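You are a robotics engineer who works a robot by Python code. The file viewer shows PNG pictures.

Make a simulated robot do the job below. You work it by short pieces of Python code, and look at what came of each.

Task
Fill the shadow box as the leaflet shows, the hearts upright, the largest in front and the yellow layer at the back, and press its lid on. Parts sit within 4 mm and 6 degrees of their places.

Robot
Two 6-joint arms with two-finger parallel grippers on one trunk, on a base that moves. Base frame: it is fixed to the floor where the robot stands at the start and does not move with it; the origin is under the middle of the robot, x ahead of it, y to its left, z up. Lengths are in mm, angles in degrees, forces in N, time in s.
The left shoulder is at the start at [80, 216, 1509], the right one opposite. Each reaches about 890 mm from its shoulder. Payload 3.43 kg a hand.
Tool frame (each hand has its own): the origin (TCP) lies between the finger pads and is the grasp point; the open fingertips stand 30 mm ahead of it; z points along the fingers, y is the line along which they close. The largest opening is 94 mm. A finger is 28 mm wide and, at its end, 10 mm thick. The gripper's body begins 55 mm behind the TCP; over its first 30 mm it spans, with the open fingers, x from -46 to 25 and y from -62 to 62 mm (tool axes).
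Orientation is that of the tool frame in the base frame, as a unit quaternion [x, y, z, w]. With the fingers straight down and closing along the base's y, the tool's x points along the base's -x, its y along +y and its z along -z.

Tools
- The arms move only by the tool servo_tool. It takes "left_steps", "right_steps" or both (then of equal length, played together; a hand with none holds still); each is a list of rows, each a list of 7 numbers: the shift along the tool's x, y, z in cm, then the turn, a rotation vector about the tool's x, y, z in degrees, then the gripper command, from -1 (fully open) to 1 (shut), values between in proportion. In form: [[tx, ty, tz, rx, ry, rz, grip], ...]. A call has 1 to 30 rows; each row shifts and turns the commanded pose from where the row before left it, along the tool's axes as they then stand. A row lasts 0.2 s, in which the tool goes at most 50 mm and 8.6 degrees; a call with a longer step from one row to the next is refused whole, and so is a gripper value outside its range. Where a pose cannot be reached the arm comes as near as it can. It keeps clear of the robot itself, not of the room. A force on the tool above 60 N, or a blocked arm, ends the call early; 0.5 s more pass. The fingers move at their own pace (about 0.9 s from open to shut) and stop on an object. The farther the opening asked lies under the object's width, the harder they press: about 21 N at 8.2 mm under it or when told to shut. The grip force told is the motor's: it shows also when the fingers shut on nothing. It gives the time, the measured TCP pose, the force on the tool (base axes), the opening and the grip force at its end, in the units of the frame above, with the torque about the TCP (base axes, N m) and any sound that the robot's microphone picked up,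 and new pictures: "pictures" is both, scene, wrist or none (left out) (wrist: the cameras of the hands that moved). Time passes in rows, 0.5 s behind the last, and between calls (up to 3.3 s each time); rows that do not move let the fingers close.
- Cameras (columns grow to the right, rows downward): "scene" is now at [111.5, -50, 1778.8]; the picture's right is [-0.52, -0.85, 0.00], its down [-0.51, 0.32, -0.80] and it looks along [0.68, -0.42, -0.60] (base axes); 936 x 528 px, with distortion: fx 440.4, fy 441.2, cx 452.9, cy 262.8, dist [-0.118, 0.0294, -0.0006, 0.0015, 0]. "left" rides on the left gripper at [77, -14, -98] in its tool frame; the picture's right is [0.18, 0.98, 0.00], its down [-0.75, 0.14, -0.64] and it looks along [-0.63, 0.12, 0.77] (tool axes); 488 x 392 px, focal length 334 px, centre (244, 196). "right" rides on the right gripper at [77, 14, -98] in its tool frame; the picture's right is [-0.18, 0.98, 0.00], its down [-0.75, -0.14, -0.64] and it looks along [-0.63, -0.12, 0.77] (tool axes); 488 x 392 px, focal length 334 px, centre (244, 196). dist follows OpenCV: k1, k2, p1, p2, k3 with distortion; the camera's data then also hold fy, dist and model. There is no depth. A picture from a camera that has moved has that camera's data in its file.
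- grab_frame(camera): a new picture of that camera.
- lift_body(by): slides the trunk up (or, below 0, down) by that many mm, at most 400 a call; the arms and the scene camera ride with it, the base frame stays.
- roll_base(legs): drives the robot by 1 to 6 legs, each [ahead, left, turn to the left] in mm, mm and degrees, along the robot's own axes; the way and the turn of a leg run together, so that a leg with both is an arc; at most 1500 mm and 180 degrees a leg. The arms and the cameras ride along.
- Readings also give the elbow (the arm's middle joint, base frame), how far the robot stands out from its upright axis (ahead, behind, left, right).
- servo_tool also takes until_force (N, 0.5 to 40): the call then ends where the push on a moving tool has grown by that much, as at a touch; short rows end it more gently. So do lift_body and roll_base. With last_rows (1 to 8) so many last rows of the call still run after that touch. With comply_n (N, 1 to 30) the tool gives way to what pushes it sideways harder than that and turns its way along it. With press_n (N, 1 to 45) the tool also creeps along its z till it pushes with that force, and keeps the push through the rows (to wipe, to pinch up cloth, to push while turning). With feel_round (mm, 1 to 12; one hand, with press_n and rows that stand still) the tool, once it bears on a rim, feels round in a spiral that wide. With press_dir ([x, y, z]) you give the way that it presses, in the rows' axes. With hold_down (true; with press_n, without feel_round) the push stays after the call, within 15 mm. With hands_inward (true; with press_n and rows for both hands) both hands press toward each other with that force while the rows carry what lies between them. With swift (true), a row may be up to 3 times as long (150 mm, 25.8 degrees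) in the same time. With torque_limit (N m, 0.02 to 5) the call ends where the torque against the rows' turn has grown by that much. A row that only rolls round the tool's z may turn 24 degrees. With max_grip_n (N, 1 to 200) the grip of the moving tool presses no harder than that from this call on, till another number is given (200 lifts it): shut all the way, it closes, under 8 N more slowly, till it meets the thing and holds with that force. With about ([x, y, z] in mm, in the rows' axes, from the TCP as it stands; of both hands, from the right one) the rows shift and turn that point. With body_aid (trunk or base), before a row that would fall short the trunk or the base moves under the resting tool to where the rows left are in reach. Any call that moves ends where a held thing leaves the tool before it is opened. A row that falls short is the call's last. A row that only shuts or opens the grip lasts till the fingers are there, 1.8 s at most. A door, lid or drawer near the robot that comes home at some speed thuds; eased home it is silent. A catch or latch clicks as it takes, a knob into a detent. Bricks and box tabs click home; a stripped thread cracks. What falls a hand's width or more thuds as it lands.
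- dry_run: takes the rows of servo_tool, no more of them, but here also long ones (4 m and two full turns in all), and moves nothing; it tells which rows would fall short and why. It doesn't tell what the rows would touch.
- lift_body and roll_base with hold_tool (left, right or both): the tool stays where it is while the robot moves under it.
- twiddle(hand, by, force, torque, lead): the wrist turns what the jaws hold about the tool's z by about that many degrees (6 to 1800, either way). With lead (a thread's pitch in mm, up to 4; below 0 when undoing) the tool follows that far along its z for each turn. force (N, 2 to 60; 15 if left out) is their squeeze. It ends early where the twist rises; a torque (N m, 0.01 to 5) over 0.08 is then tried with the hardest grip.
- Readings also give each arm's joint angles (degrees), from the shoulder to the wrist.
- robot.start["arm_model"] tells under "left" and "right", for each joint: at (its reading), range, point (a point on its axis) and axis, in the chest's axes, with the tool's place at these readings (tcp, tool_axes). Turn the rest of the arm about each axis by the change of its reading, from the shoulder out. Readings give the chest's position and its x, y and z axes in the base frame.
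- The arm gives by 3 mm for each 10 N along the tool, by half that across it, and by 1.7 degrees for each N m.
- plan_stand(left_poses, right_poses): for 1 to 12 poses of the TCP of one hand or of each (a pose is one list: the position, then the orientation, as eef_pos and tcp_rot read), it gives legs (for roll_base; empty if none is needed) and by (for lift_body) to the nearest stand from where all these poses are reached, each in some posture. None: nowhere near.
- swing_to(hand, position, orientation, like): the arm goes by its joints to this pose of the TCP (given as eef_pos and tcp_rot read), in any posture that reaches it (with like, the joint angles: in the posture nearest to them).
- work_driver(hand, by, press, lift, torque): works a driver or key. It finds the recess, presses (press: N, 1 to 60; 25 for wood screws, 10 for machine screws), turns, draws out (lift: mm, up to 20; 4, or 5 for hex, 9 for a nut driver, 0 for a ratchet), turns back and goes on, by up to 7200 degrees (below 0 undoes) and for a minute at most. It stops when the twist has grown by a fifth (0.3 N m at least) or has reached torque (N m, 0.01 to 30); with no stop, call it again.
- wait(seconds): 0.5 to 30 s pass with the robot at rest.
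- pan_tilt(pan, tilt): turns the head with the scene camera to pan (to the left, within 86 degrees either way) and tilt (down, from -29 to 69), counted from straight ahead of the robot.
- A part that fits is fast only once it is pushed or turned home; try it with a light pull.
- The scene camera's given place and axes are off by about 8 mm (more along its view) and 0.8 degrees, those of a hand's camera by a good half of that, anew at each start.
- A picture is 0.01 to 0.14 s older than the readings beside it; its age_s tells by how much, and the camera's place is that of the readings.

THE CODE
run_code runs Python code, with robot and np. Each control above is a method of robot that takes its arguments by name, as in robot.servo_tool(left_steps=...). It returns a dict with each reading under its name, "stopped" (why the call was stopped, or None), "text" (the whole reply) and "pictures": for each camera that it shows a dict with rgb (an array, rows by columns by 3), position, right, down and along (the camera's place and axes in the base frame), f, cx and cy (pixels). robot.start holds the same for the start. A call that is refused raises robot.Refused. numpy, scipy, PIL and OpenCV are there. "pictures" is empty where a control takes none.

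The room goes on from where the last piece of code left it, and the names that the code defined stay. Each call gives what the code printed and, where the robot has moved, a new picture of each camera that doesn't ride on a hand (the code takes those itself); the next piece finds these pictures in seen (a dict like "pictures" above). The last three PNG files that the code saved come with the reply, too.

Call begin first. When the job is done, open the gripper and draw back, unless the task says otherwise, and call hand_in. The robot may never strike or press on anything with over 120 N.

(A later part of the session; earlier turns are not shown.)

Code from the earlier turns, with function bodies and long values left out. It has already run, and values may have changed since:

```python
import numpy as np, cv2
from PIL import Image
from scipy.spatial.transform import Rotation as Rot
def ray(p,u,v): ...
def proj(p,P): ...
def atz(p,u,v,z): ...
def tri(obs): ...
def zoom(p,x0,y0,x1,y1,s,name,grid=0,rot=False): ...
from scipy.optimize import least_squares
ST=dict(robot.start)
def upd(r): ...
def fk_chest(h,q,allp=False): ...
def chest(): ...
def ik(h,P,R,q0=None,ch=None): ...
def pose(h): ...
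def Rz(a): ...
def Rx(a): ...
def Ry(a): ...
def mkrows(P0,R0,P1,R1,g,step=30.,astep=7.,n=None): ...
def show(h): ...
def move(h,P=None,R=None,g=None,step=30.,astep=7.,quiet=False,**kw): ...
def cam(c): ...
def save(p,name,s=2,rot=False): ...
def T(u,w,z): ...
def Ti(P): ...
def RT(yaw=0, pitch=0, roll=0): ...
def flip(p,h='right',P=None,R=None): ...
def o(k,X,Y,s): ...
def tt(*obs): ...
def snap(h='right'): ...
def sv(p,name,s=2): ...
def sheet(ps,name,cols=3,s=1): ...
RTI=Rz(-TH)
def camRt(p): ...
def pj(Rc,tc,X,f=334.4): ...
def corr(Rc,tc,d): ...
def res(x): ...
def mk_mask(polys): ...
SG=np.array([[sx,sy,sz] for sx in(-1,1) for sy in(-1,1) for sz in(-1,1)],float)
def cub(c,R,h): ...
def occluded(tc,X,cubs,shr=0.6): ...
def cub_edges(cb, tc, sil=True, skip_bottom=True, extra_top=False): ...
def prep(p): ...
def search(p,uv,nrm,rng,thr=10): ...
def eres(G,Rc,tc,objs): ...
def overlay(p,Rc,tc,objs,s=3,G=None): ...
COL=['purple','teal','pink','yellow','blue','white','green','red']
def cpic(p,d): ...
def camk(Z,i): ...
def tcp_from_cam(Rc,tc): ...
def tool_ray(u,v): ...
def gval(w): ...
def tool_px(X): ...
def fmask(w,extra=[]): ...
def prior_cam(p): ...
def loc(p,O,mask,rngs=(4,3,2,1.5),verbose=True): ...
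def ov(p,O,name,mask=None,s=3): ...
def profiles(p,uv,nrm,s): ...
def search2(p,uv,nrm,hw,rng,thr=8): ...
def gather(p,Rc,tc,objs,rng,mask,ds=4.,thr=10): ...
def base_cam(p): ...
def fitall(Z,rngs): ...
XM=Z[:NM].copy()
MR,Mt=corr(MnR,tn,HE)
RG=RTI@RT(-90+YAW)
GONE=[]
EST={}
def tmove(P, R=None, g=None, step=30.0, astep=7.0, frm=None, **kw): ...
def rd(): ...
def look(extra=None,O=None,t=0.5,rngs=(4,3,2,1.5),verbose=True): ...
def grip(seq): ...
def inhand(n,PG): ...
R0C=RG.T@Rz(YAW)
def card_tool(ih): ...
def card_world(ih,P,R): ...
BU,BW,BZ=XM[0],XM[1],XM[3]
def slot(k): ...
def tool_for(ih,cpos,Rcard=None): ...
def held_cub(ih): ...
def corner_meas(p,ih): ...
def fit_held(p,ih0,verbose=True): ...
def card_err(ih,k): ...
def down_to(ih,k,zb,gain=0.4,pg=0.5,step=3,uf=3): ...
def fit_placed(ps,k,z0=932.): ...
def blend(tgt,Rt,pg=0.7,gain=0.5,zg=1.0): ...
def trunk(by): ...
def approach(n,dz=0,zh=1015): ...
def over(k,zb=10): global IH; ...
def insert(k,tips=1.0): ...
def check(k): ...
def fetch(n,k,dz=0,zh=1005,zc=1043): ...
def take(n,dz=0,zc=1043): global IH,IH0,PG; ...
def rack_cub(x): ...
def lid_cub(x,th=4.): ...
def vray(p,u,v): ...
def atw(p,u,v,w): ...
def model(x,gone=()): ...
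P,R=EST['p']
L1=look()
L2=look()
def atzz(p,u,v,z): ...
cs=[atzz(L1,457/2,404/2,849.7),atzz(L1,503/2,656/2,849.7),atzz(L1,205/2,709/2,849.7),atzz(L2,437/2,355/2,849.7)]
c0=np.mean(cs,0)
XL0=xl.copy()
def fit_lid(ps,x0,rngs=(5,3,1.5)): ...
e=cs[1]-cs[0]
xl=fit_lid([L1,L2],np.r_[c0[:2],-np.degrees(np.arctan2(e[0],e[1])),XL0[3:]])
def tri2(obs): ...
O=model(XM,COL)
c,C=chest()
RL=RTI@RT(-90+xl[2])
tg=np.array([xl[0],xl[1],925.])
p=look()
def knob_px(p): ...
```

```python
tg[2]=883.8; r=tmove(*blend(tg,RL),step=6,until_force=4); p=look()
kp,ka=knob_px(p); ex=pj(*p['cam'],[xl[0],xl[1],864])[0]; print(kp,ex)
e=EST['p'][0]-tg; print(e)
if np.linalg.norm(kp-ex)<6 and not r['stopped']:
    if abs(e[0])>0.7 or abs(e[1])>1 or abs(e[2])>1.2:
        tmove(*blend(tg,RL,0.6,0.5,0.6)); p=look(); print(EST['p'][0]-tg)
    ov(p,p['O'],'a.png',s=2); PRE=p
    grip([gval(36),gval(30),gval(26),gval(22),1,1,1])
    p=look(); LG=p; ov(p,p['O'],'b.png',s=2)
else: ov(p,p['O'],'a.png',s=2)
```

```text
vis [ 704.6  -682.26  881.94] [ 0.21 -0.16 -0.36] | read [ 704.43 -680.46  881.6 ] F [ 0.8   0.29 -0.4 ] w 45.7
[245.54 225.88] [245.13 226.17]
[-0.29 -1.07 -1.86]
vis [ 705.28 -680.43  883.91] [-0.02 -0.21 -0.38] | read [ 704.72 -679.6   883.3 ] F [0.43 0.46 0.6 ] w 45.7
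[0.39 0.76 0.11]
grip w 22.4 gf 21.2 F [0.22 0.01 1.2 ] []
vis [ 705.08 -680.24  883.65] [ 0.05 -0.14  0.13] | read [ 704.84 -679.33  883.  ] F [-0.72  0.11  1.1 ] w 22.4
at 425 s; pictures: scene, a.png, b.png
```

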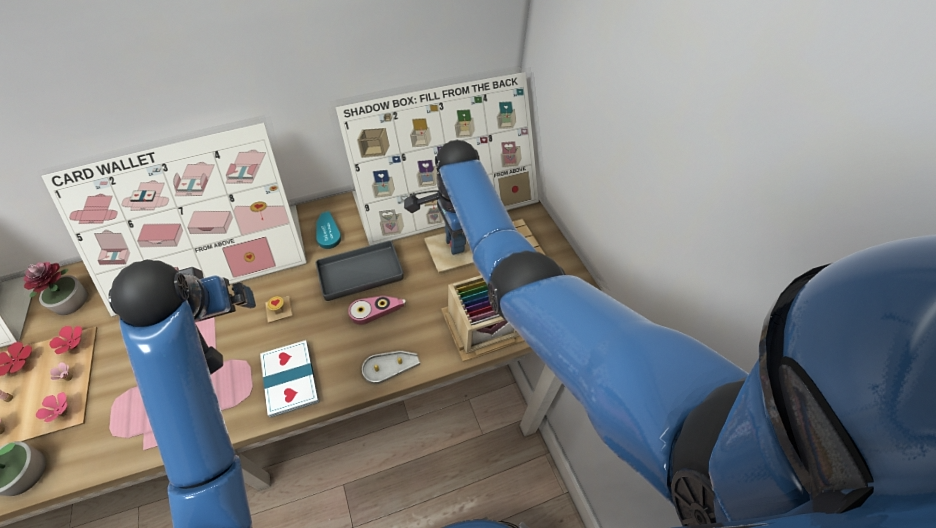

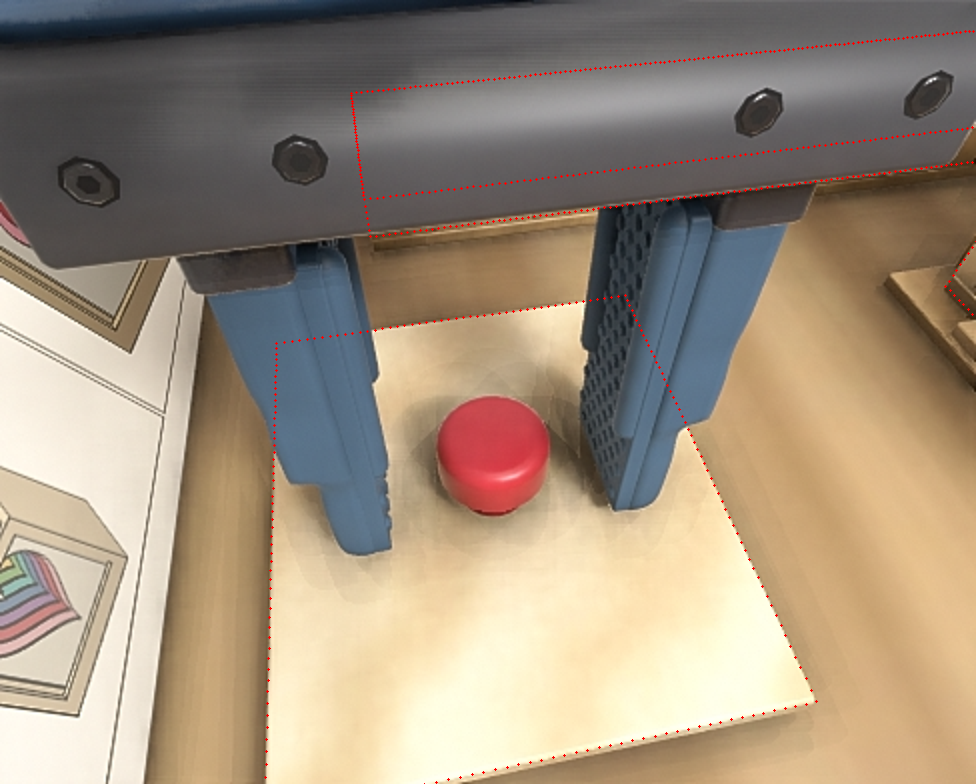

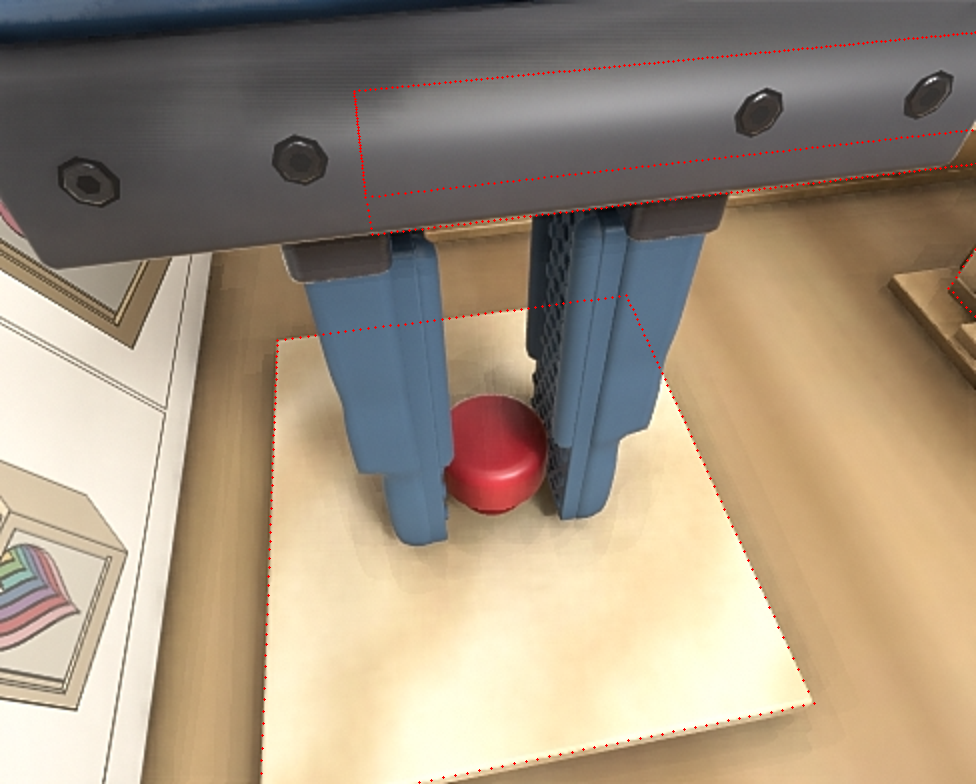

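```python
P,R=EST['p']
LH0=np.r_[R.T@(np.array([xl[0],xl[1],xl[3]])-P),Rot.from_matrix(R.T@Rz(xl[2])@R0C.T).as_rotvec(degrees=True)]; print(LH0)
def lid_tool(lh): return lh[:3],Rot.from_rotvec(np.radians(lh[3:])).as_matrix()@R0C
def lid_held(lh):
    c,Rc=lid_tool(lh); return cub(c+Rc@[0,0,-2],Rc,[xl[4],xl[5],2])
def fit_lid_held(p,lh0):
    lh=lh0.copy(); m=fmask(ST['right_gripper_width'])
    for rng in(4,2,1.5):
        G=gather(p,MR,Mt,{'l':(lid_held(lh),'inner')},rng,m,ds=1.5)
        s_=least_squares(lambda x:np.r_[eres(G,MR,Mt,{'l':(lid_held(x),0)})/.8,(x-lh0)/np.array([.5,.5,.5,.3,.5,.5])],lh); lh=s_.x
    print('lid in hand',lh,'change',lh-lh0,'n',len(s_.fun),'rms %.2f'%np.sqrt(np.mean(s_.fun**2))); return lh
def lidpoly(lh):
    c,Rc,h=lid_held(lh); return [cv2.convexHull(tool_px(c+(SG*h)@Rc.T).astype(np.float32))[:,0]]
GONE.append('lid')
r=tmove(P+[0,0,25],R,step=5,until_force=6)
p=look(lidpoly(LH0)); LH=fit_lid_held(p,LH0); print(ST['right_mean force'])
tmove([690,-678,1000],R,step=15); trunk(90)
tmove([620,-672,1010],R,step=15); trunk(70)
p=look(lidpoly(LH)); LH=fit_lid_held(p,LH0)
def lid_target(lh,gap):
    # gap: underside of the plate above the rim
    c,Rc=lid_tool(lh); R=Rz(XM[2])@Rc.T
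    return np.array([BU,BW,BZ+4+gap])-R@c,R
Pt,Rt=lid_target(LH,35); tmove(Pt,Rt,step=15)
p=look(lidpoly(LH)); LH=fit_lid_held(p,LH0)
O=dict(p['O']); P,R=p['tcp']; c,Rc,h=lid_held(LH); O['l']=(cub(P+R@c,R@Rc,h),'sil'); ov(p,O,'a.png',s=2)
```

```text
[-0.97 -0.28 33.94  0.14 -0.05  0.4 ]
vis [ 706.63 -681.05  909.19] [ 0.05 -0.    0.04] | read [ 705.63 -680.24  908.8 ] F [ 0.28 -0.57 -2.1 ] w 22.4
lid in hand [-0.13 -0.26 33.69  0.1  -0.46  0.36] change [ 0.84  0.01 -0.24 -0.04 -0.41 -0.04] n 159 rms 0.24
[-0.22, -0.28, -0.64]
trunk None [196.4, -372.9, 1436.3] [-770.0, 70.0]
trunk None [195.1, -372.5, 1508.2] [-840.0, 0.0]
vis [ 620.4  -672.75 1010.81] [ 0.09 -0.11  0.13] | read [ 620.12 -673.36 1011.  ] F [ 0.45 -0.21 -0.7 ] w 22.4
lid in hand [ 0.24 -0.74 32.27  0.31  0.17  0.37] change [ 1.21 -0.46 -1.67  0.17  0.22 -0.03] n 155 rms 0.44
vis [ 510.39 -669.66 1006.52] [-0.06 -0.13  0.09] | read [ 509.68 -668.87 1006.1 ] F [ 0.13  0.05 -0.7 ] w 22.4
lid in hand [-0.18 -0.28 33.75  0.08 -0.36  0.4 ] change [ 0.79  0.   -0.19 -0.06 -0.31  0.  ] n 156 rms 0.23
at 437 s; pictures: scene, a.png
```

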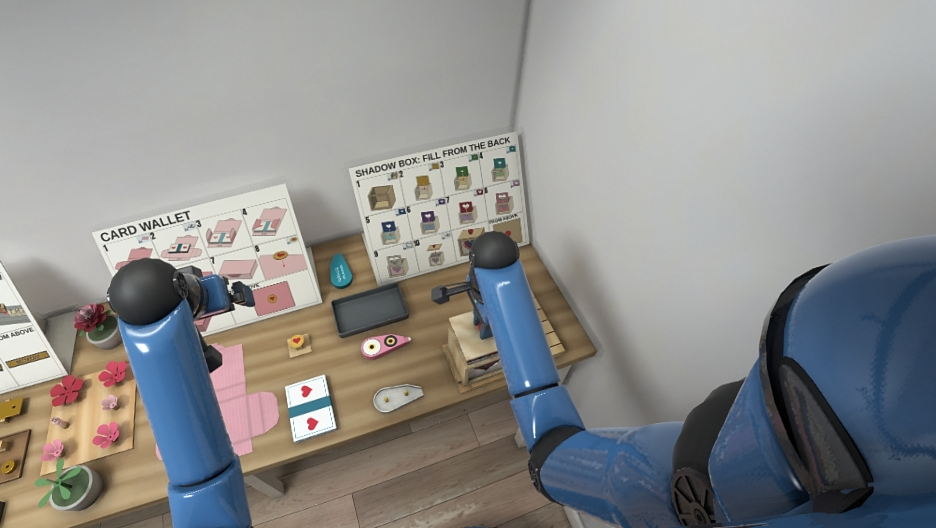

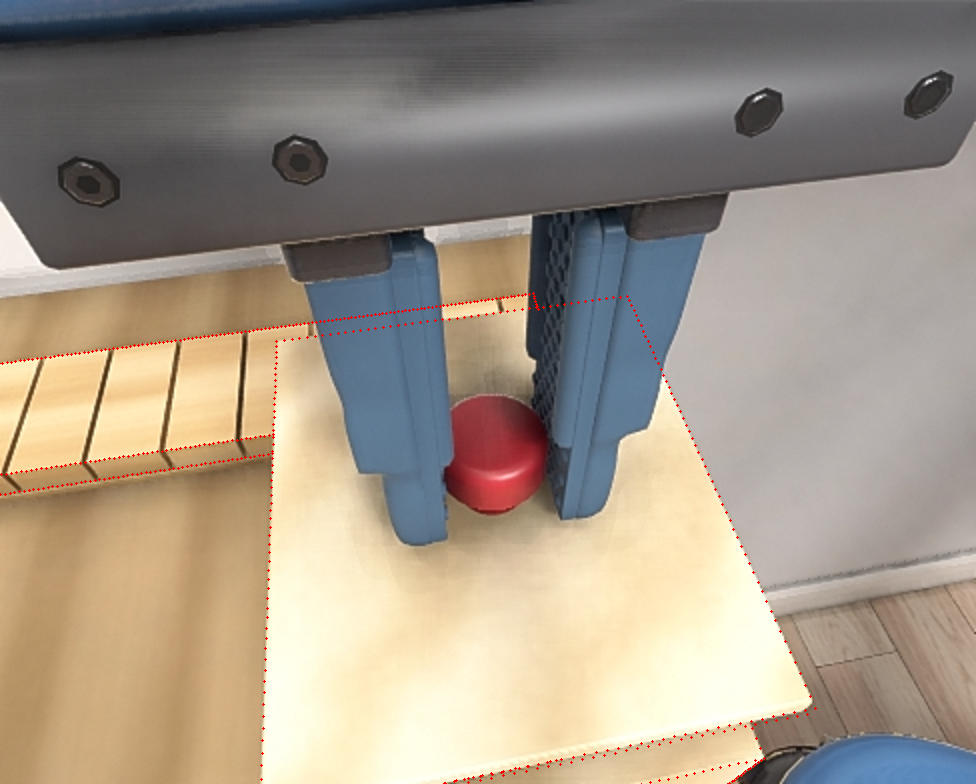

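```python
print(knob_px(LG),knob_px(p))
RLc=RT(-50,50); PLc=T(425,-552,935)
print(ik('left',PLc,RLc), ik('left',T(440,-420,1060),RT(-35,45)))
P0,R0=pose('left')
rows=mkrows(P0,R0,T(440,-400,1070),RT(-35,45),-1,30,7)
print(robot.dry_run(left_steps=rows+mkrows(T(440,-400,1070),RT(-35,45),PLc,RLc,-1,30,7))['text'])
```

```text
(array([245.31, 230.05]), np.int32(1557)) (array([247.73, 233.03]), np.int32(1377))
(array([-45.35,  -4.56,   0.  ,  87.11,   6.56, -32.81,  -8.51]), 1.342185602037208e-13, 59.8946683897714) (array([-30.78, -14.97,   0.  , 121.67,   3.38, -61.82,  -4.58]), 3.7725644816069304e-13, 25.333876327735666)
every row is in reach
at 437 s; pictures: scene
```

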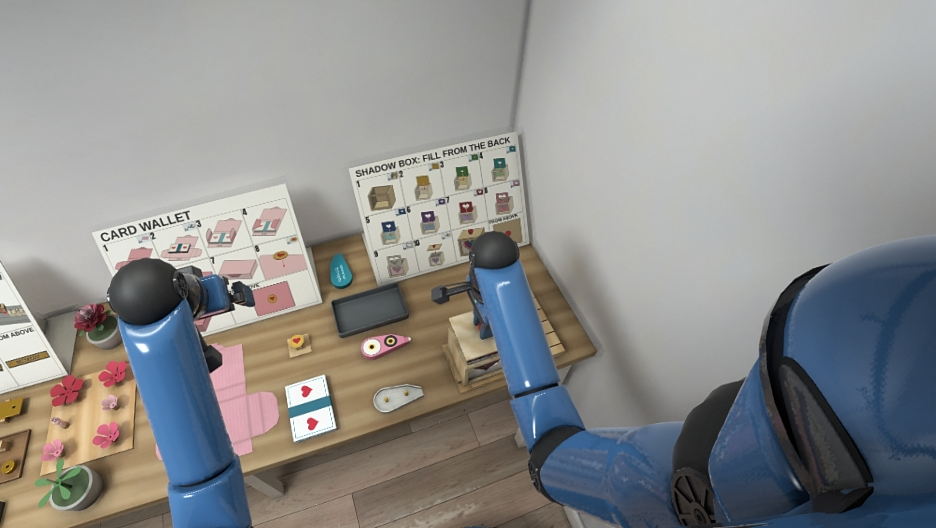

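```python
move('left',T(440,-400,1070),RT(-35,45),step=25,astep=6)
PLc=T(410,-548,935)
move('left',T(400,-520,975),RLc,step=20,astep=6)
move('left',PLc,RLc,step=8,until_force=4)
upd(robot.wait(seconds=0.6)); q=snap('left'); sv(q,'a.png',3)
```

```text
left P [ 567.4 -178.8 1069.7] zdir [ 0.7  -0.12 -0.7 ] yaw -9.98 F [0.1, -0.2, 0.8] w 94.0 gf 0.2 q [-26.9, -16.1, 0.0, 124.3, 6.6, -63.5, -8.7]
left P [ 584.3 -300.3  976.4] zdir [ 0.69 -0.32 -0.64] yaw -25.08 F [-0.4, 0.0, -0.1] w 94.0 gf 0.1 q [-43.8, -11.7, 0.0, 101.5, 7.4, -40.1, -9.7]
left P [ 602.5 -322.4  936.2] zdir [ 0.69 -0.33 -0.65] yaw -25.06 F [0.4, -0.2, 0.3] w 94.0 gf 0.2 q [-46.5, -6.7, 0.0, 89.7, 5.1, -33.4, -6.3]
at 445 s; pictures: scene, a.png
```

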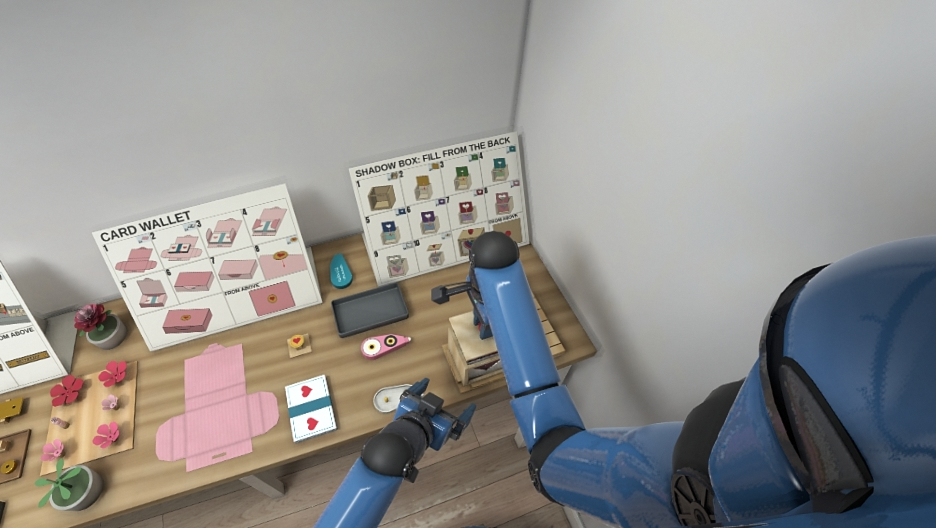

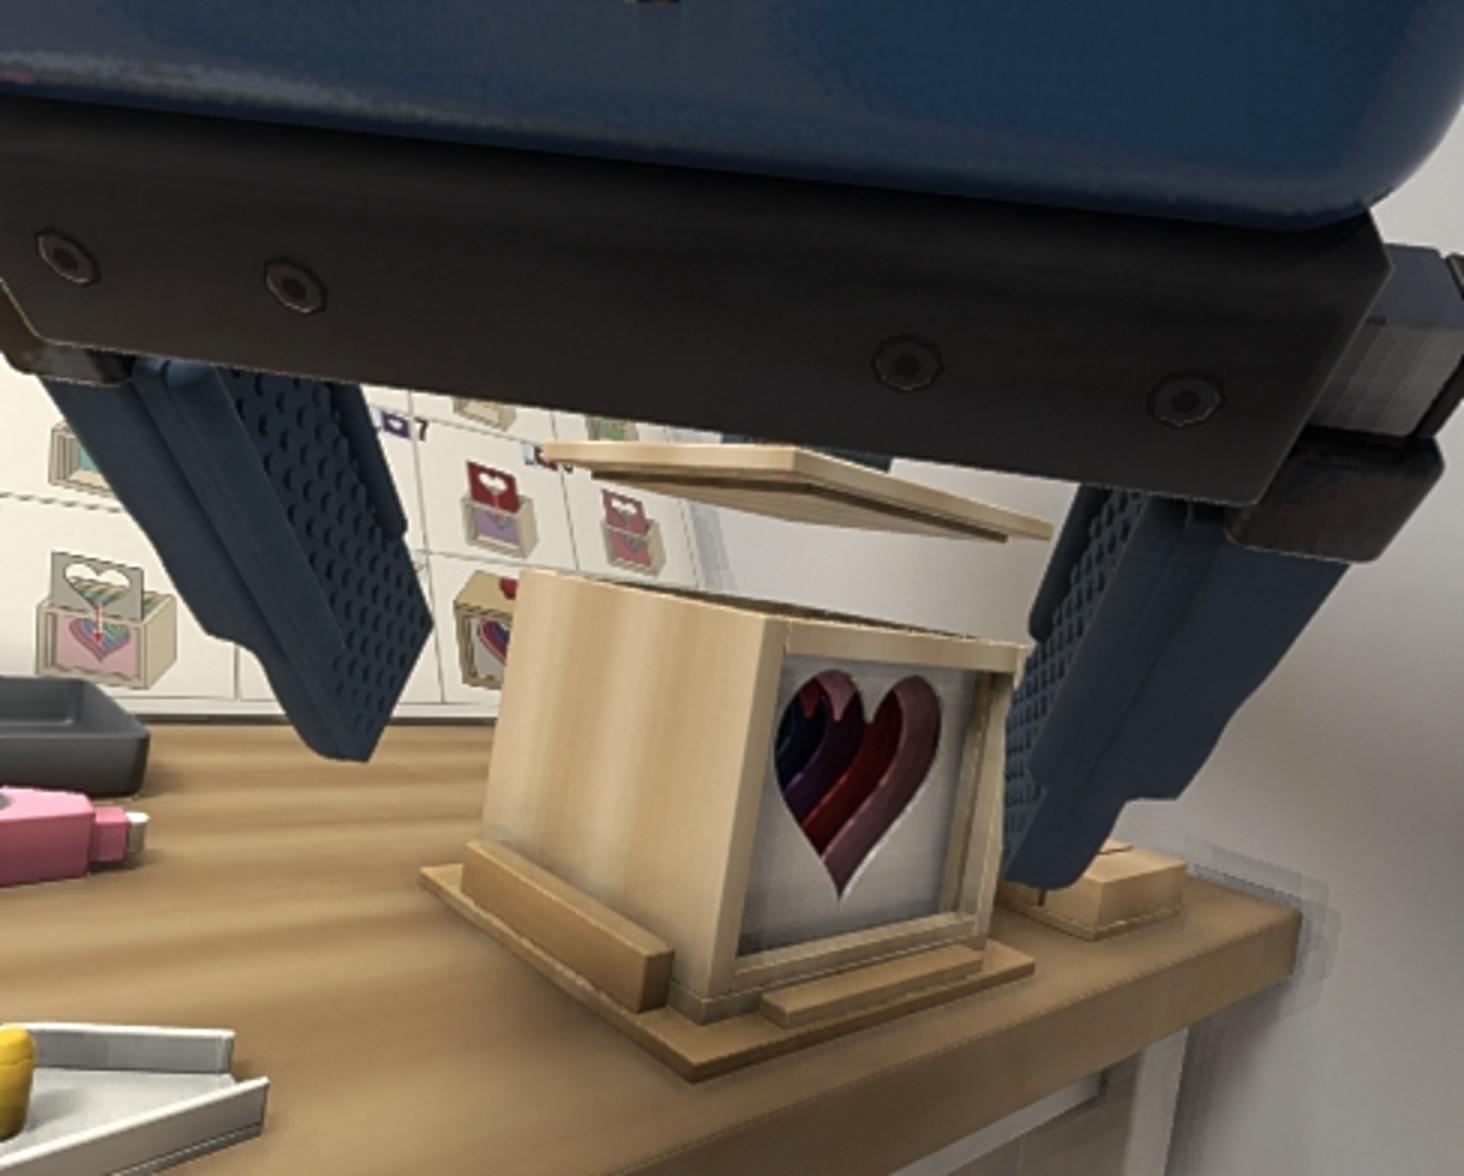

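```python
LH=LH0.copy()
ML=mk_mask([[(0,0),(487,0),(487,190),(420,168),(0,118)],[(0,110),(120,125),(145,208),(124,254),(100,252),(0,140)],[(360,160),(487,180),(395,268),(358,298),(333,296),(335,235)]])
BOXH=90.
def locL(q,x0=None,lid0=None):
    R0,t0=camRt(q); d=np.zeros(6) if x0 is None else x0.copy()
    if x0 is None:
        pts=np.array([BU,BW,BZ])+np.array([[-50,56.6,0],[50,56.6,0],[-50,-56.6,0],[-50,56.6,-90.3]])@Rz(XM[2]).T
        uv=np.array([(768,612),(519,568),(1033,648),(703,1020)])/3-.5
        d=least_squares(lambda d:np.r_[(pj(*corr(R0,t0,d),pts)-uv).ravel(),d/np.array([4,4,4,.6,.6,.6])],d).x
    return d
dL=locL(q); print(dL)
def fitL(q,l0,rngs=(3,2,1.5),name='a.png'):
    R0,t0=camRt(q); x=np.r_[dL,l0]
    def objs(x):
        Rl_=Rot.from_rotvec(np.radians(x[9:12])).as_matrix()@Rz(XM[2])
        return {'box':(cub([BU,BW,BZ-40],Rz(XM[2]),[XM[4],XM[5],40]),'all'),'lid':(cub(np.array([BU+x[6],BW+x[7],BZ+x[8]+2]),Rl_,[xl[4],xl[5],2]),'all')}
    for rng in rngs:
        O=objs(x); Rc,tc=corr(R0,t0,x[:6]); G={}
        for n,EE in {'box':[((-1,1,-1),(-1,1,1)),((1,1,-.7),(1,1,1)),((-1,-1,-1),(-1,-1,1)),((-1,1,1),(1,1,1)),((-1,-1,1),(-1,1,1))],
                     'lid':[((-1,1,1),(1,1,1)),((-1,-1,1),(-1,1,1)),((-1,1,-1),(1,1,-1)),((-1,-1,-1),(-1,1,-1)),((-1,1,-.5),(-1,1,.5)),((1,1,-.5),(1,1,.5)),((-1,-1,-.5),(-1,-1,.5))]}.items():
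            c,R,h=O[n][0]; out=[]
            for a,b in EE:
                a=np.array(a,float);b=np.array(b,float); L=np.linalg.norm((b-a)*h); t=np.linspace(.04,.96,max(8,int(L/3))); U=a+(b-a)*t[:,None]; X=c+(U*h)@R.T
                uv=pj(Rc,tc,X); tg=pj(Rc,tc,X+R@((b-a)*h)/L*.5)-uv; nr=np.stack([tg[:,1],-tg[:,0]],1)/np.linalg.norm(tg,axis=1)[:,None]
                ok=~ML[uv[:,1].round().astype(int),uv[:,0].round().astype(int)]
                if not ok.any(): continue
                off,st,gd=search(q,uv[ok],nr[ok],rng,5); out.append((U[ok][gd],(uv[ok]+nr[ok]*off[:,None])[gd],nr[ok][gd],np.clip(st[gd]/25,.3,1)))
            G[n]=[np.concatenate([o_[k] for o_ in out]) for k in range(4)]
        s_=least_squares(lambda x:np.r_[eres(G,*corr(R0,t0,x[:6]),objs(x))/.6,(x[:6]-dL)/np.array([2,2,2,.4,.4,.4]),(x[6:]-l0)/np.array([1.5,1.5,1.5,1,1,.4])],x); x=s_.x
    print('left view: lid du,dw,gap',x[6:9],'rot',x[9:],'rms %.2f'%np.sqrt(np.mean(s_.fun**2)))
    Image.fromarray(overlay(q,*corr(R0,t0,x[:6]),objs(x),7)[160*7:260*7,160*7:360*7]).save(name)
    return x
def lid_est():
    P,R=EST['p']; c,Rc=lid_tool(LH); l=np.r_[P+R@c-[BU,BW,BZ+4],Rot.from_matrix(R@Rc@Rz(-XM[2])).as_rotvec(degrees=True)]
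    print('right view: lid du,dw,gap',l[:3],'rot',l[3:]); return l
Pt,Rt=lid_target(LH,7.5); tmove(Pt,Rt,step=6,until_force=3)
p=look(lidpoly(LH)); l=lid_est(); q=snap('left'); xq=fitL(q,l); zoom(q,160,160,360,260,7,'b.png')
```

```text
[ 3.88 -0.73 -9.59  0.35  0.53 -0.41]
vis [ 508.34 -667.05  982.21] [ 0.06 -0.21  0.61] | read [ 508.96 -667.1   981.9 ] F [ 0.02 -0.67 -0.5 ] w 22.4
right view: lid du,dw,gap [-1.22  0.42  8.26] rot [ 0.01 -0.07  0.19]
left view: lid du,dw,gap [-2.89  2.14  6.78] rot [-0.11  0.09  0.33] rms 0.65
at 447 s; pictures: scene, a.png, b.png
```

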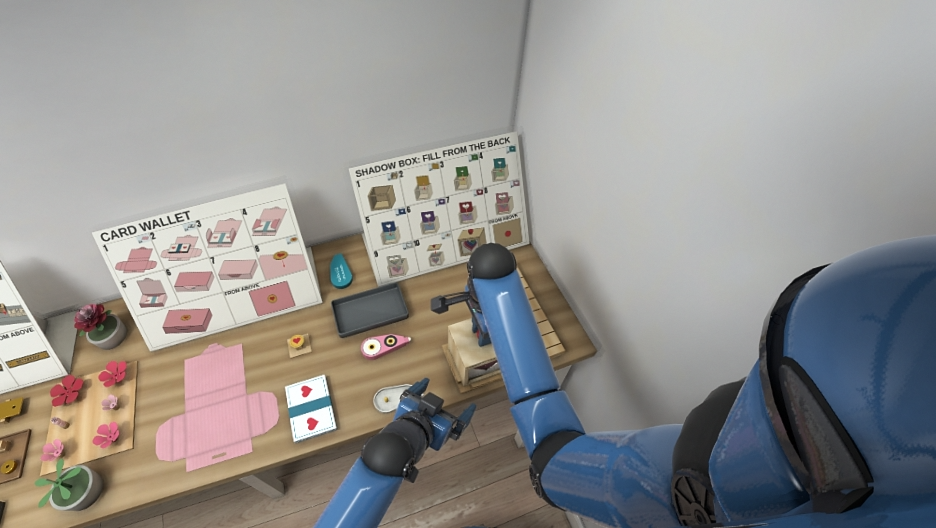

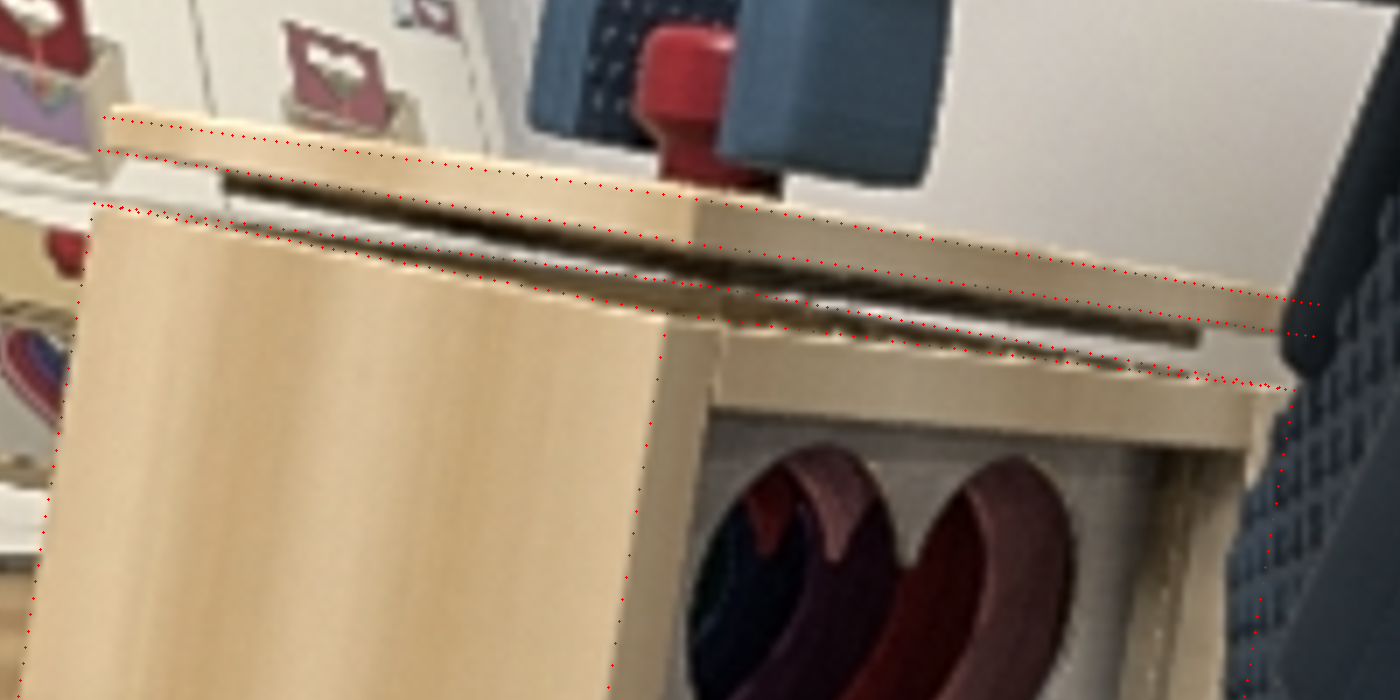

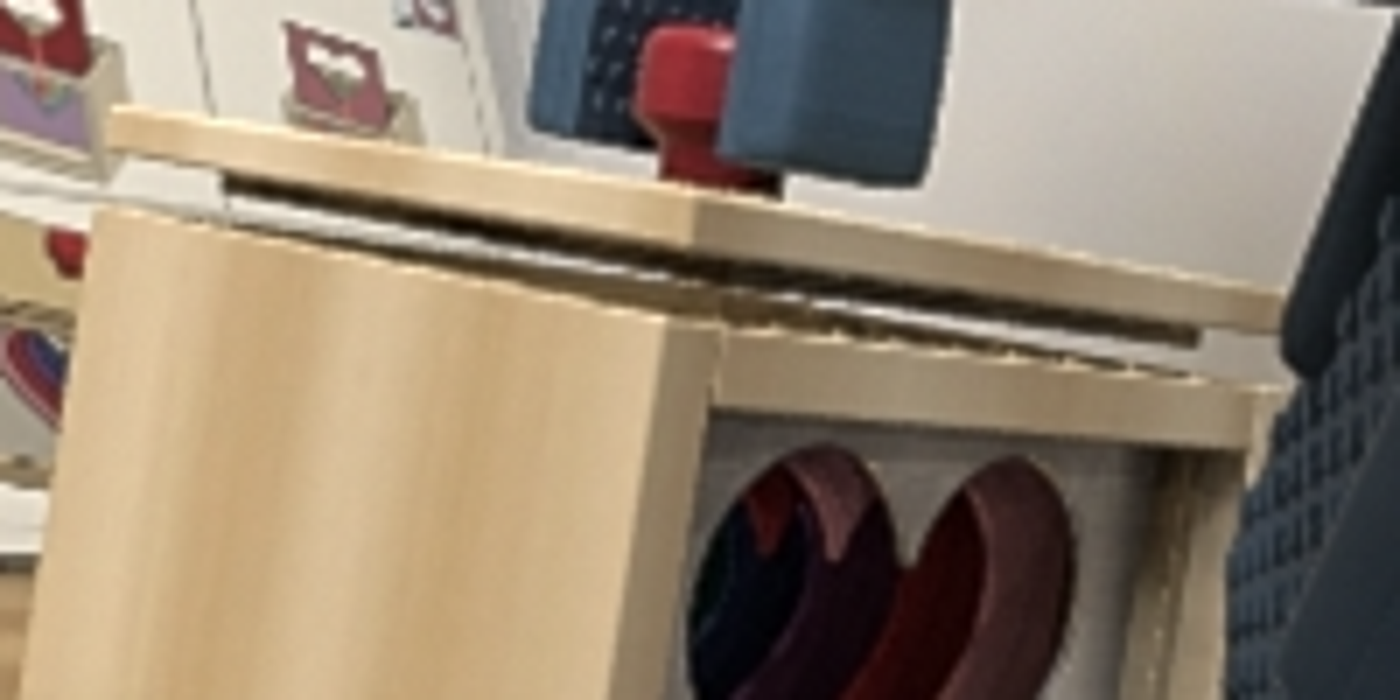

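```python
import inspect
LT=5.0
def fitL(q,l0,rngs=(3,2,1.5),name='a.png'):
    R0,t0=camRt(q); x=np.r_[dL,l0,LT]
    def objs(x):
        Rl_=Rot.from_rotvec(np.radians(x[9:12])).as_matrix()@Rz(XM[2])
        return {'box':(cub([BU,BW,BZ-40],Rz(XM[2]),[XM[4],XM[5],40]),'all'),'lid':(cub(np.array([BU+x[6],BW+x[7],BZ+x[8]+x[12]/2]),Rl_,[xl[4],xl[5],x[12]/2]),'all')}
    for rng in rngs:
        O=objs(x); Rc,tc=corr(R0,t0,x[:6]); G={}
        for n,EE in {'box':[((-1,1,-1),(-1,1,1)),((1,1,-.7),(1,1,1)),((-1,-1,-1),(-1,-1,1)),((-1,1,1),(1,1,1)),((-1,-1,1),(-1,1,1))],
                     'lid':[((-1,1,1),(1,1,1)),((-1,-1,1),(-1,1,1)),((-1,1,-1),(1,1,-1)),((-1,-1,-1),(-1,1,-1)),((-1,1,-.5),(-1,1,.5)),((1,1,-.5),(1,1,.5)),((-1,-1,-.5),(-1,-1,.5))]}.items():
            c,R,h=O[n][0]; out=[]
            for a,b in EE:
                a=np.array(a,float);b=np.array(b,float); L=np.linalg.norm((b-a)*h); t=np.linspace(.04,.96,max(8,int(L/3))); U=a+(b-a)*t[:,None]; X=c+(U*h)@R.T
                uv=pj(Rc,tc,X); tg=pj(Rc,tc,X+R@((b-a)*h)/L*.5)-uv; nr=np.stack([tg[:,1],-tg[:,0]],1)/np.linalg.norm(tg,axis=1)[:,None]
                ok=~ML[uv[:,1].round().astype(int),uv[:,0].round().astype(int)]
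                if not ok.any(): continue
                off,st,gd=search(q,uv[ok],nr[ok],rng,5); out.append((U[ok][gd],(uv[ok]+nr[ok]*off[:,None])[gd],nr[ok][gd],np.clip(st[gd]/25,.3,1)))
            G[n]=[np.concatenate([o_[k] for o_ in out]) for k in range(4)]
        s_=least_squares(lambda x:np.r_[eres(G,*corr(R0,t0,x[:6]),objs(x))/.6,(x[:6]-dL)/np.array([2,2,2,.4,.4,.4]),(x[6:12]-l0)/np.array([1.,1.,1.,1,1,.4]),(x[12]-LT)/.3],x); x=s_.x
    print('left view: lid du,dw,gap',x[6:9],'rot',x[9:12],'thick %.2f'%x[12],'rms %.2f'%np.sqrt(np.mean(s_.fun**2)))
    Image.fromarray(overlay(q,*corr(R0,t0,x[:6]),objs(x),7)[160*7:260*7,160*7:360*7]).save(name)
    return x
def lid_target(lh,gap):
    c,Rc=lid_tool(lh); R=Rz(XM[2])@Rc.T
    return np.array([BU,BW,BZ+LT+gap])-R@c,R
def lid_est():
    P,R=EST['p']; c,Rc=lid_tool(LH); l=np.r_[P+R@c-[BU,BW,BZ+LT],Rot.from_matrix(R@Rc@Rz(-XM[2])).as_rotvec(degrees=True)]
    print('right view: lid du,dw,gap',l[:3],'rot',l[3:]); return l
l=lid_est(); xq=fitL(q,l)
Pt,Rt=lid_target(LH,4.5); tmove(*blend(Pt,Rt,0.7,0.4),step=3,until_force=3)
p=look(lidpoly(LH)); l=lid_est(); q=snap('left'); xq=fitL(q,l)
O=dict(p['O']); P,R=p['tcp']; c,Rc,h=lid_held(LH); O['l']=(cub(P+R@c,R@Rc,h),'sil'); ov(p,O,'b.png',s=2)
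```

```text
right view: lid du,dw,gap [-1.22  0.42  7.26] rot [ 0.01 -0.07  0.19]
left view: lid du,dw,gap [-1.34  0.96  6.32] rot [ 0.04 -0.2   0.57] thick 5.05 rms 0.47
vis [ 508.7  -667.22  979.14] [ 0.01 -0.15  0.49] | read [ 509.37 -667.4   978.6 ] F [-0.27  0.13 -0.2 ] w 22.4
right view: lid du,dw,gap [-0.89  0.22  4.19] rot [-0.05 -0.01  0.07]
left view: lid du,dw,gap [-1.06  0.54  3.56] rot [ 0.17 -0.24  0.38] thick 5.02 rms 0.44
at 448 s; pictures: scene, a.png, b.png
```

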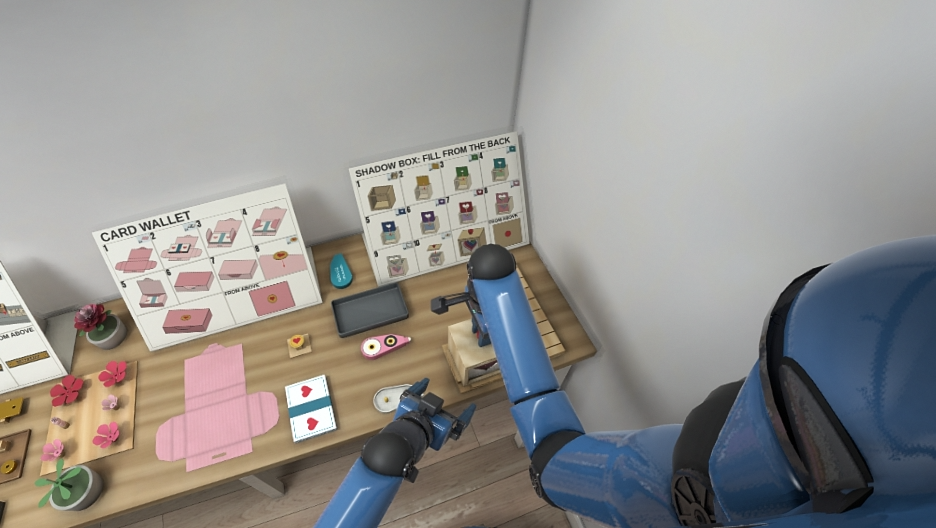

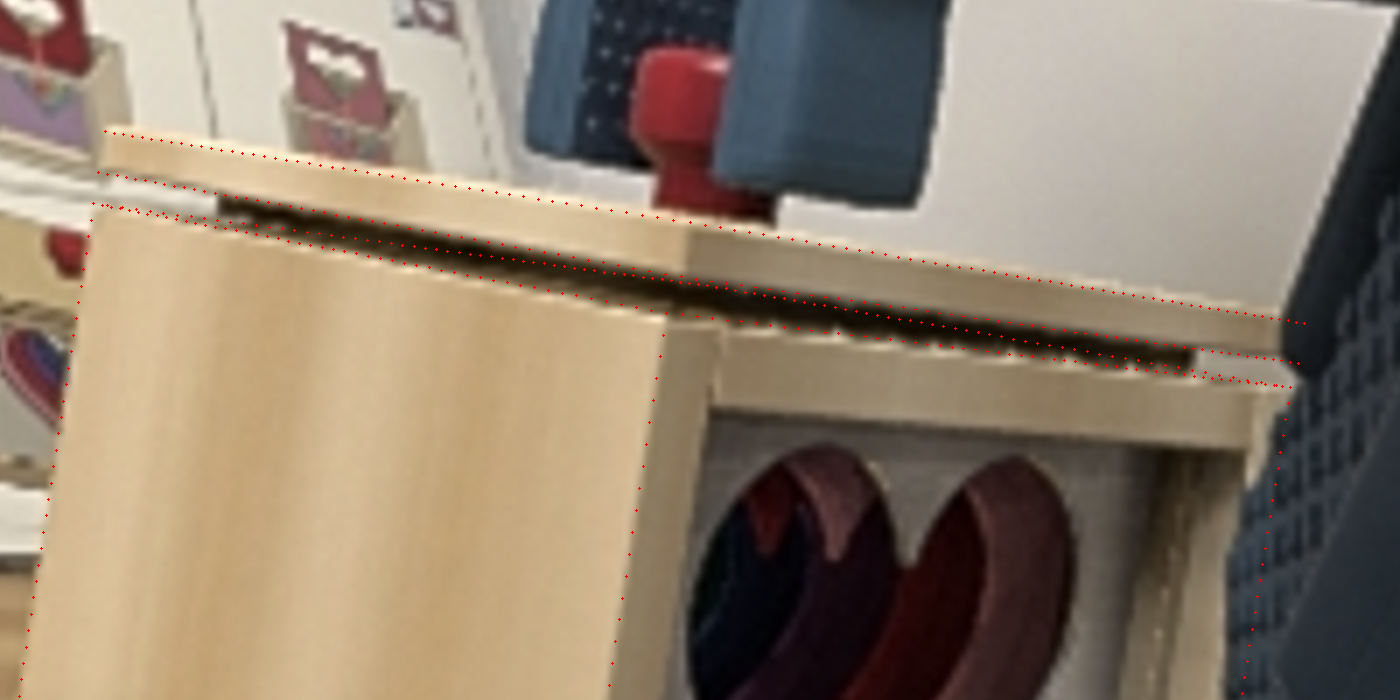

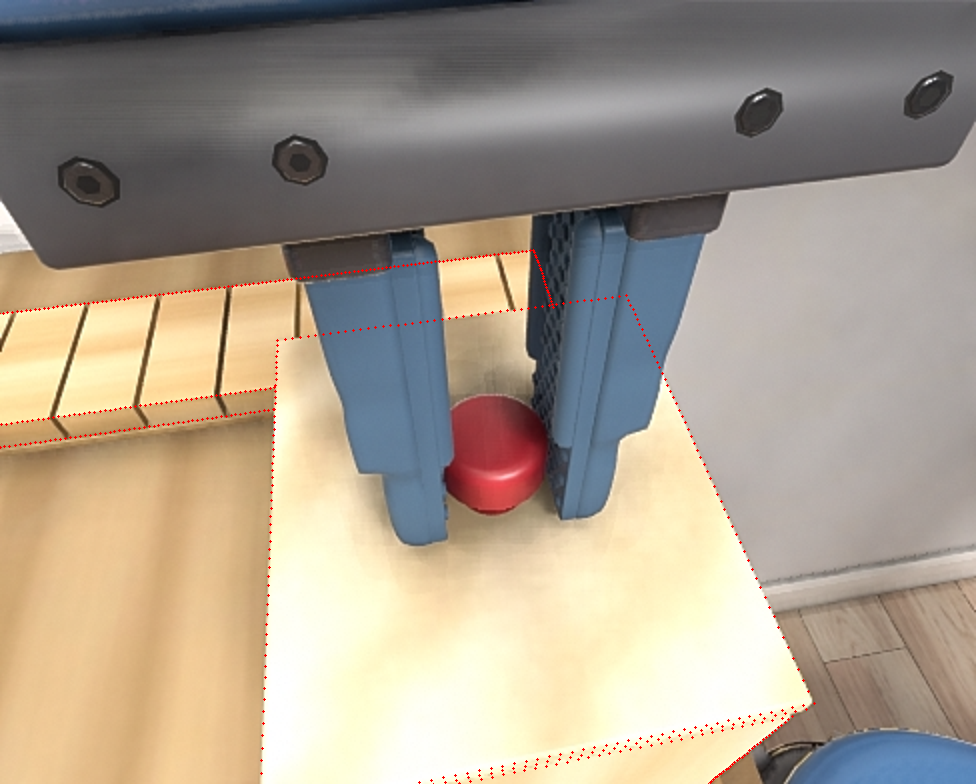

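```python
def both():
    global p,q,xq
    p=look(lidpoly(LH)); l=lid_est(); q=snap('left'); xq=fitL(q,l); print('   mean F',RTI@ST['right_mean force'],'M',RTI@ST['right_moment'])
    return (l+xq[6:12])/2
m_=(l+xq[6:12])/2
for i in range(4):
    if abs(m_[0])<0.4 and abs(m_[1])<0.5: break
    P,R=EST['p']; tmove(P+[-0.75*m_[0],-0.6*m_[1],0.2],R); m_=both()
def snd(r): return [l for l in r['text'].split('\n') if not l.startswith(('left_','right_','chest','trunk','robot x','stands','head','time'))]
if abs(m_[0])<0.5 and abs(m_[1])<0.6:
    P,R=EST['p']; r=tmove(P+[0,0,-m_[2]-2],R,step=0.7,until_force=4); print(snd(r))
    m_=both()
```

```text
vis [ 509.25 -667.17  979.38] [ 0.01 -0.17  0.59] | read [ 509.42 -667.76  978.9 ] F [-0.24 -0.99 -1.3 ] w 22.4
right view: lid du,dw,gap [-0.34  0.26  4.43] rot [-0.05 -0.03  0.18]
left view: lid du,dw,gap [-0.22  0.71  3.71] rot [ 0.22 -0.21  0.34] thick 5.01 rms 0.44
   mean F [ 0.12  0.24 -0.61] M [-0.   -0.01  0.01]
STOPPED stopped in row 9 (right hand): the force on the tool changed by as much as was asked; the commanded pose now lies on the row's line, as far along as the tool got
["right joints allow a turn about the tool's z of: [80.0, -250.0]", "stopped in row 9 (right hand): the force on the tool changed by as much as was asked; the commanded pose now lies on the row's line, as far along as the tool got"]
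vis [ 508.92 -667.98  975.23] [-0.04 -0.06  0.52] | read [ 509.21 -667.98  974.5 ] F [ 0.29 -0.8   0.1 ] w 22.4
right view: lid du,dw,gap [-0.73 -0.57  0.28] rot [-0.09  0.08  0.1 ]
left view: lid du,dw,gap [-0.55 -0.09  0.2 ] rot [-0.12 -0.17  0.16] thick 5.17 rms 0.44
   mean F [ 0.11 -0.25  1.2 ] M [-0.02  0.08 -0.01]
at 452 s; pictures: scene, a.png
```

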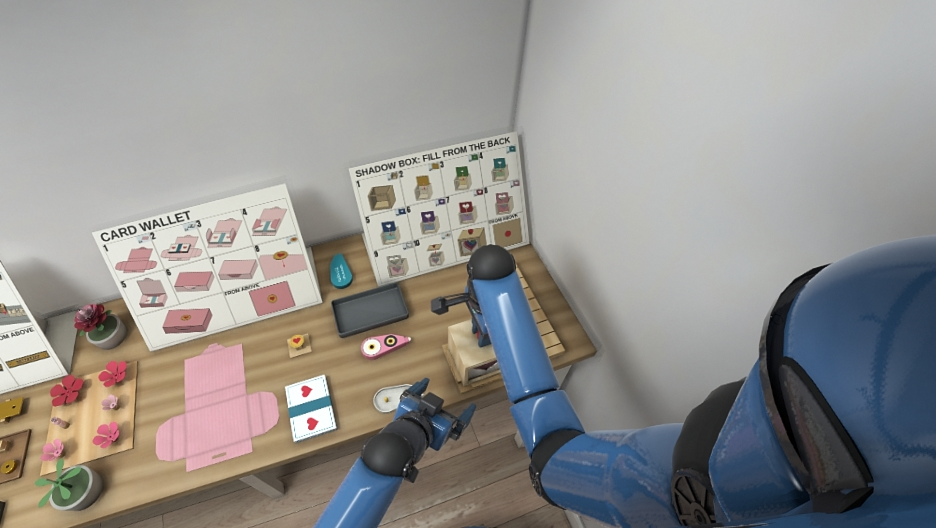

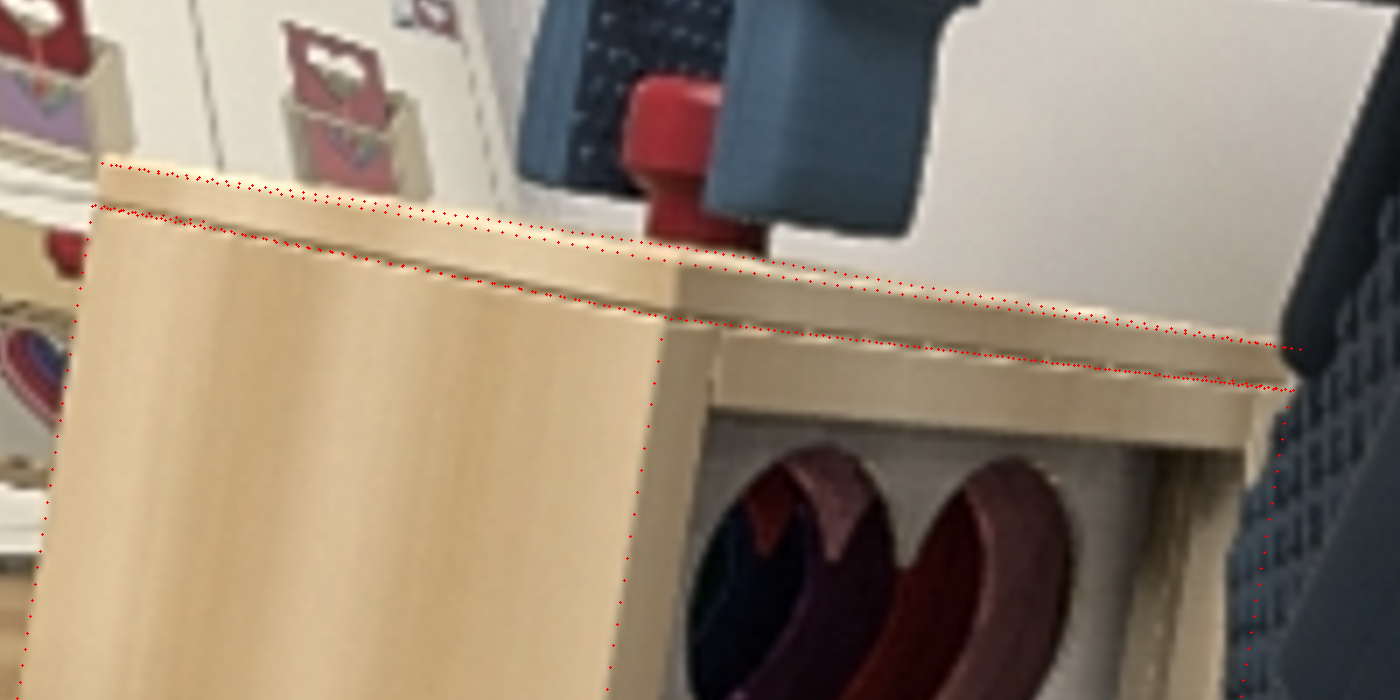

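```python
r=upd(robot.servo_tool(right_steps=[[0,0,0,0,0,0,1]]*10,press_n=15)); print(snd(r),r['right_force'],r.get('right_mean force'),rd()[0],r['right_gripper_width'])
EST['p']=rd(); m_=both(); zoom(q,160,160,360,260,7,'a.png')
```

```text
["right joints allow a turn about the tool's z of: [80.0, -250.0]", 'heard: snap'] [-2.3, -0.5, 12.1] [-2.1, -1.34, 12.91] [ 509.12 -667.94  974.4 ] 22.4
vis [ 508.89 -667.89  975.32] [-0.1  -0.45  0.56] | read [ 509.12 -667.94  974.4 ] F [-2.13 -0.77 13.8 ] w 22.4
right view: lid du,dw,gap [-0.53 -0.52  0.37] rot [-0.15 -0.31  0.14]
left view: lid du,dw,gap [-0.38 -0.11  0.16] rot [-0.19 -0.16  0.17] thick 5.18 rms 0.44
   mean F [-2.72 -0.76 13.2 ] M [-0.06  0.05  0.01]
at 455 s; pictures: scene, a.png
```

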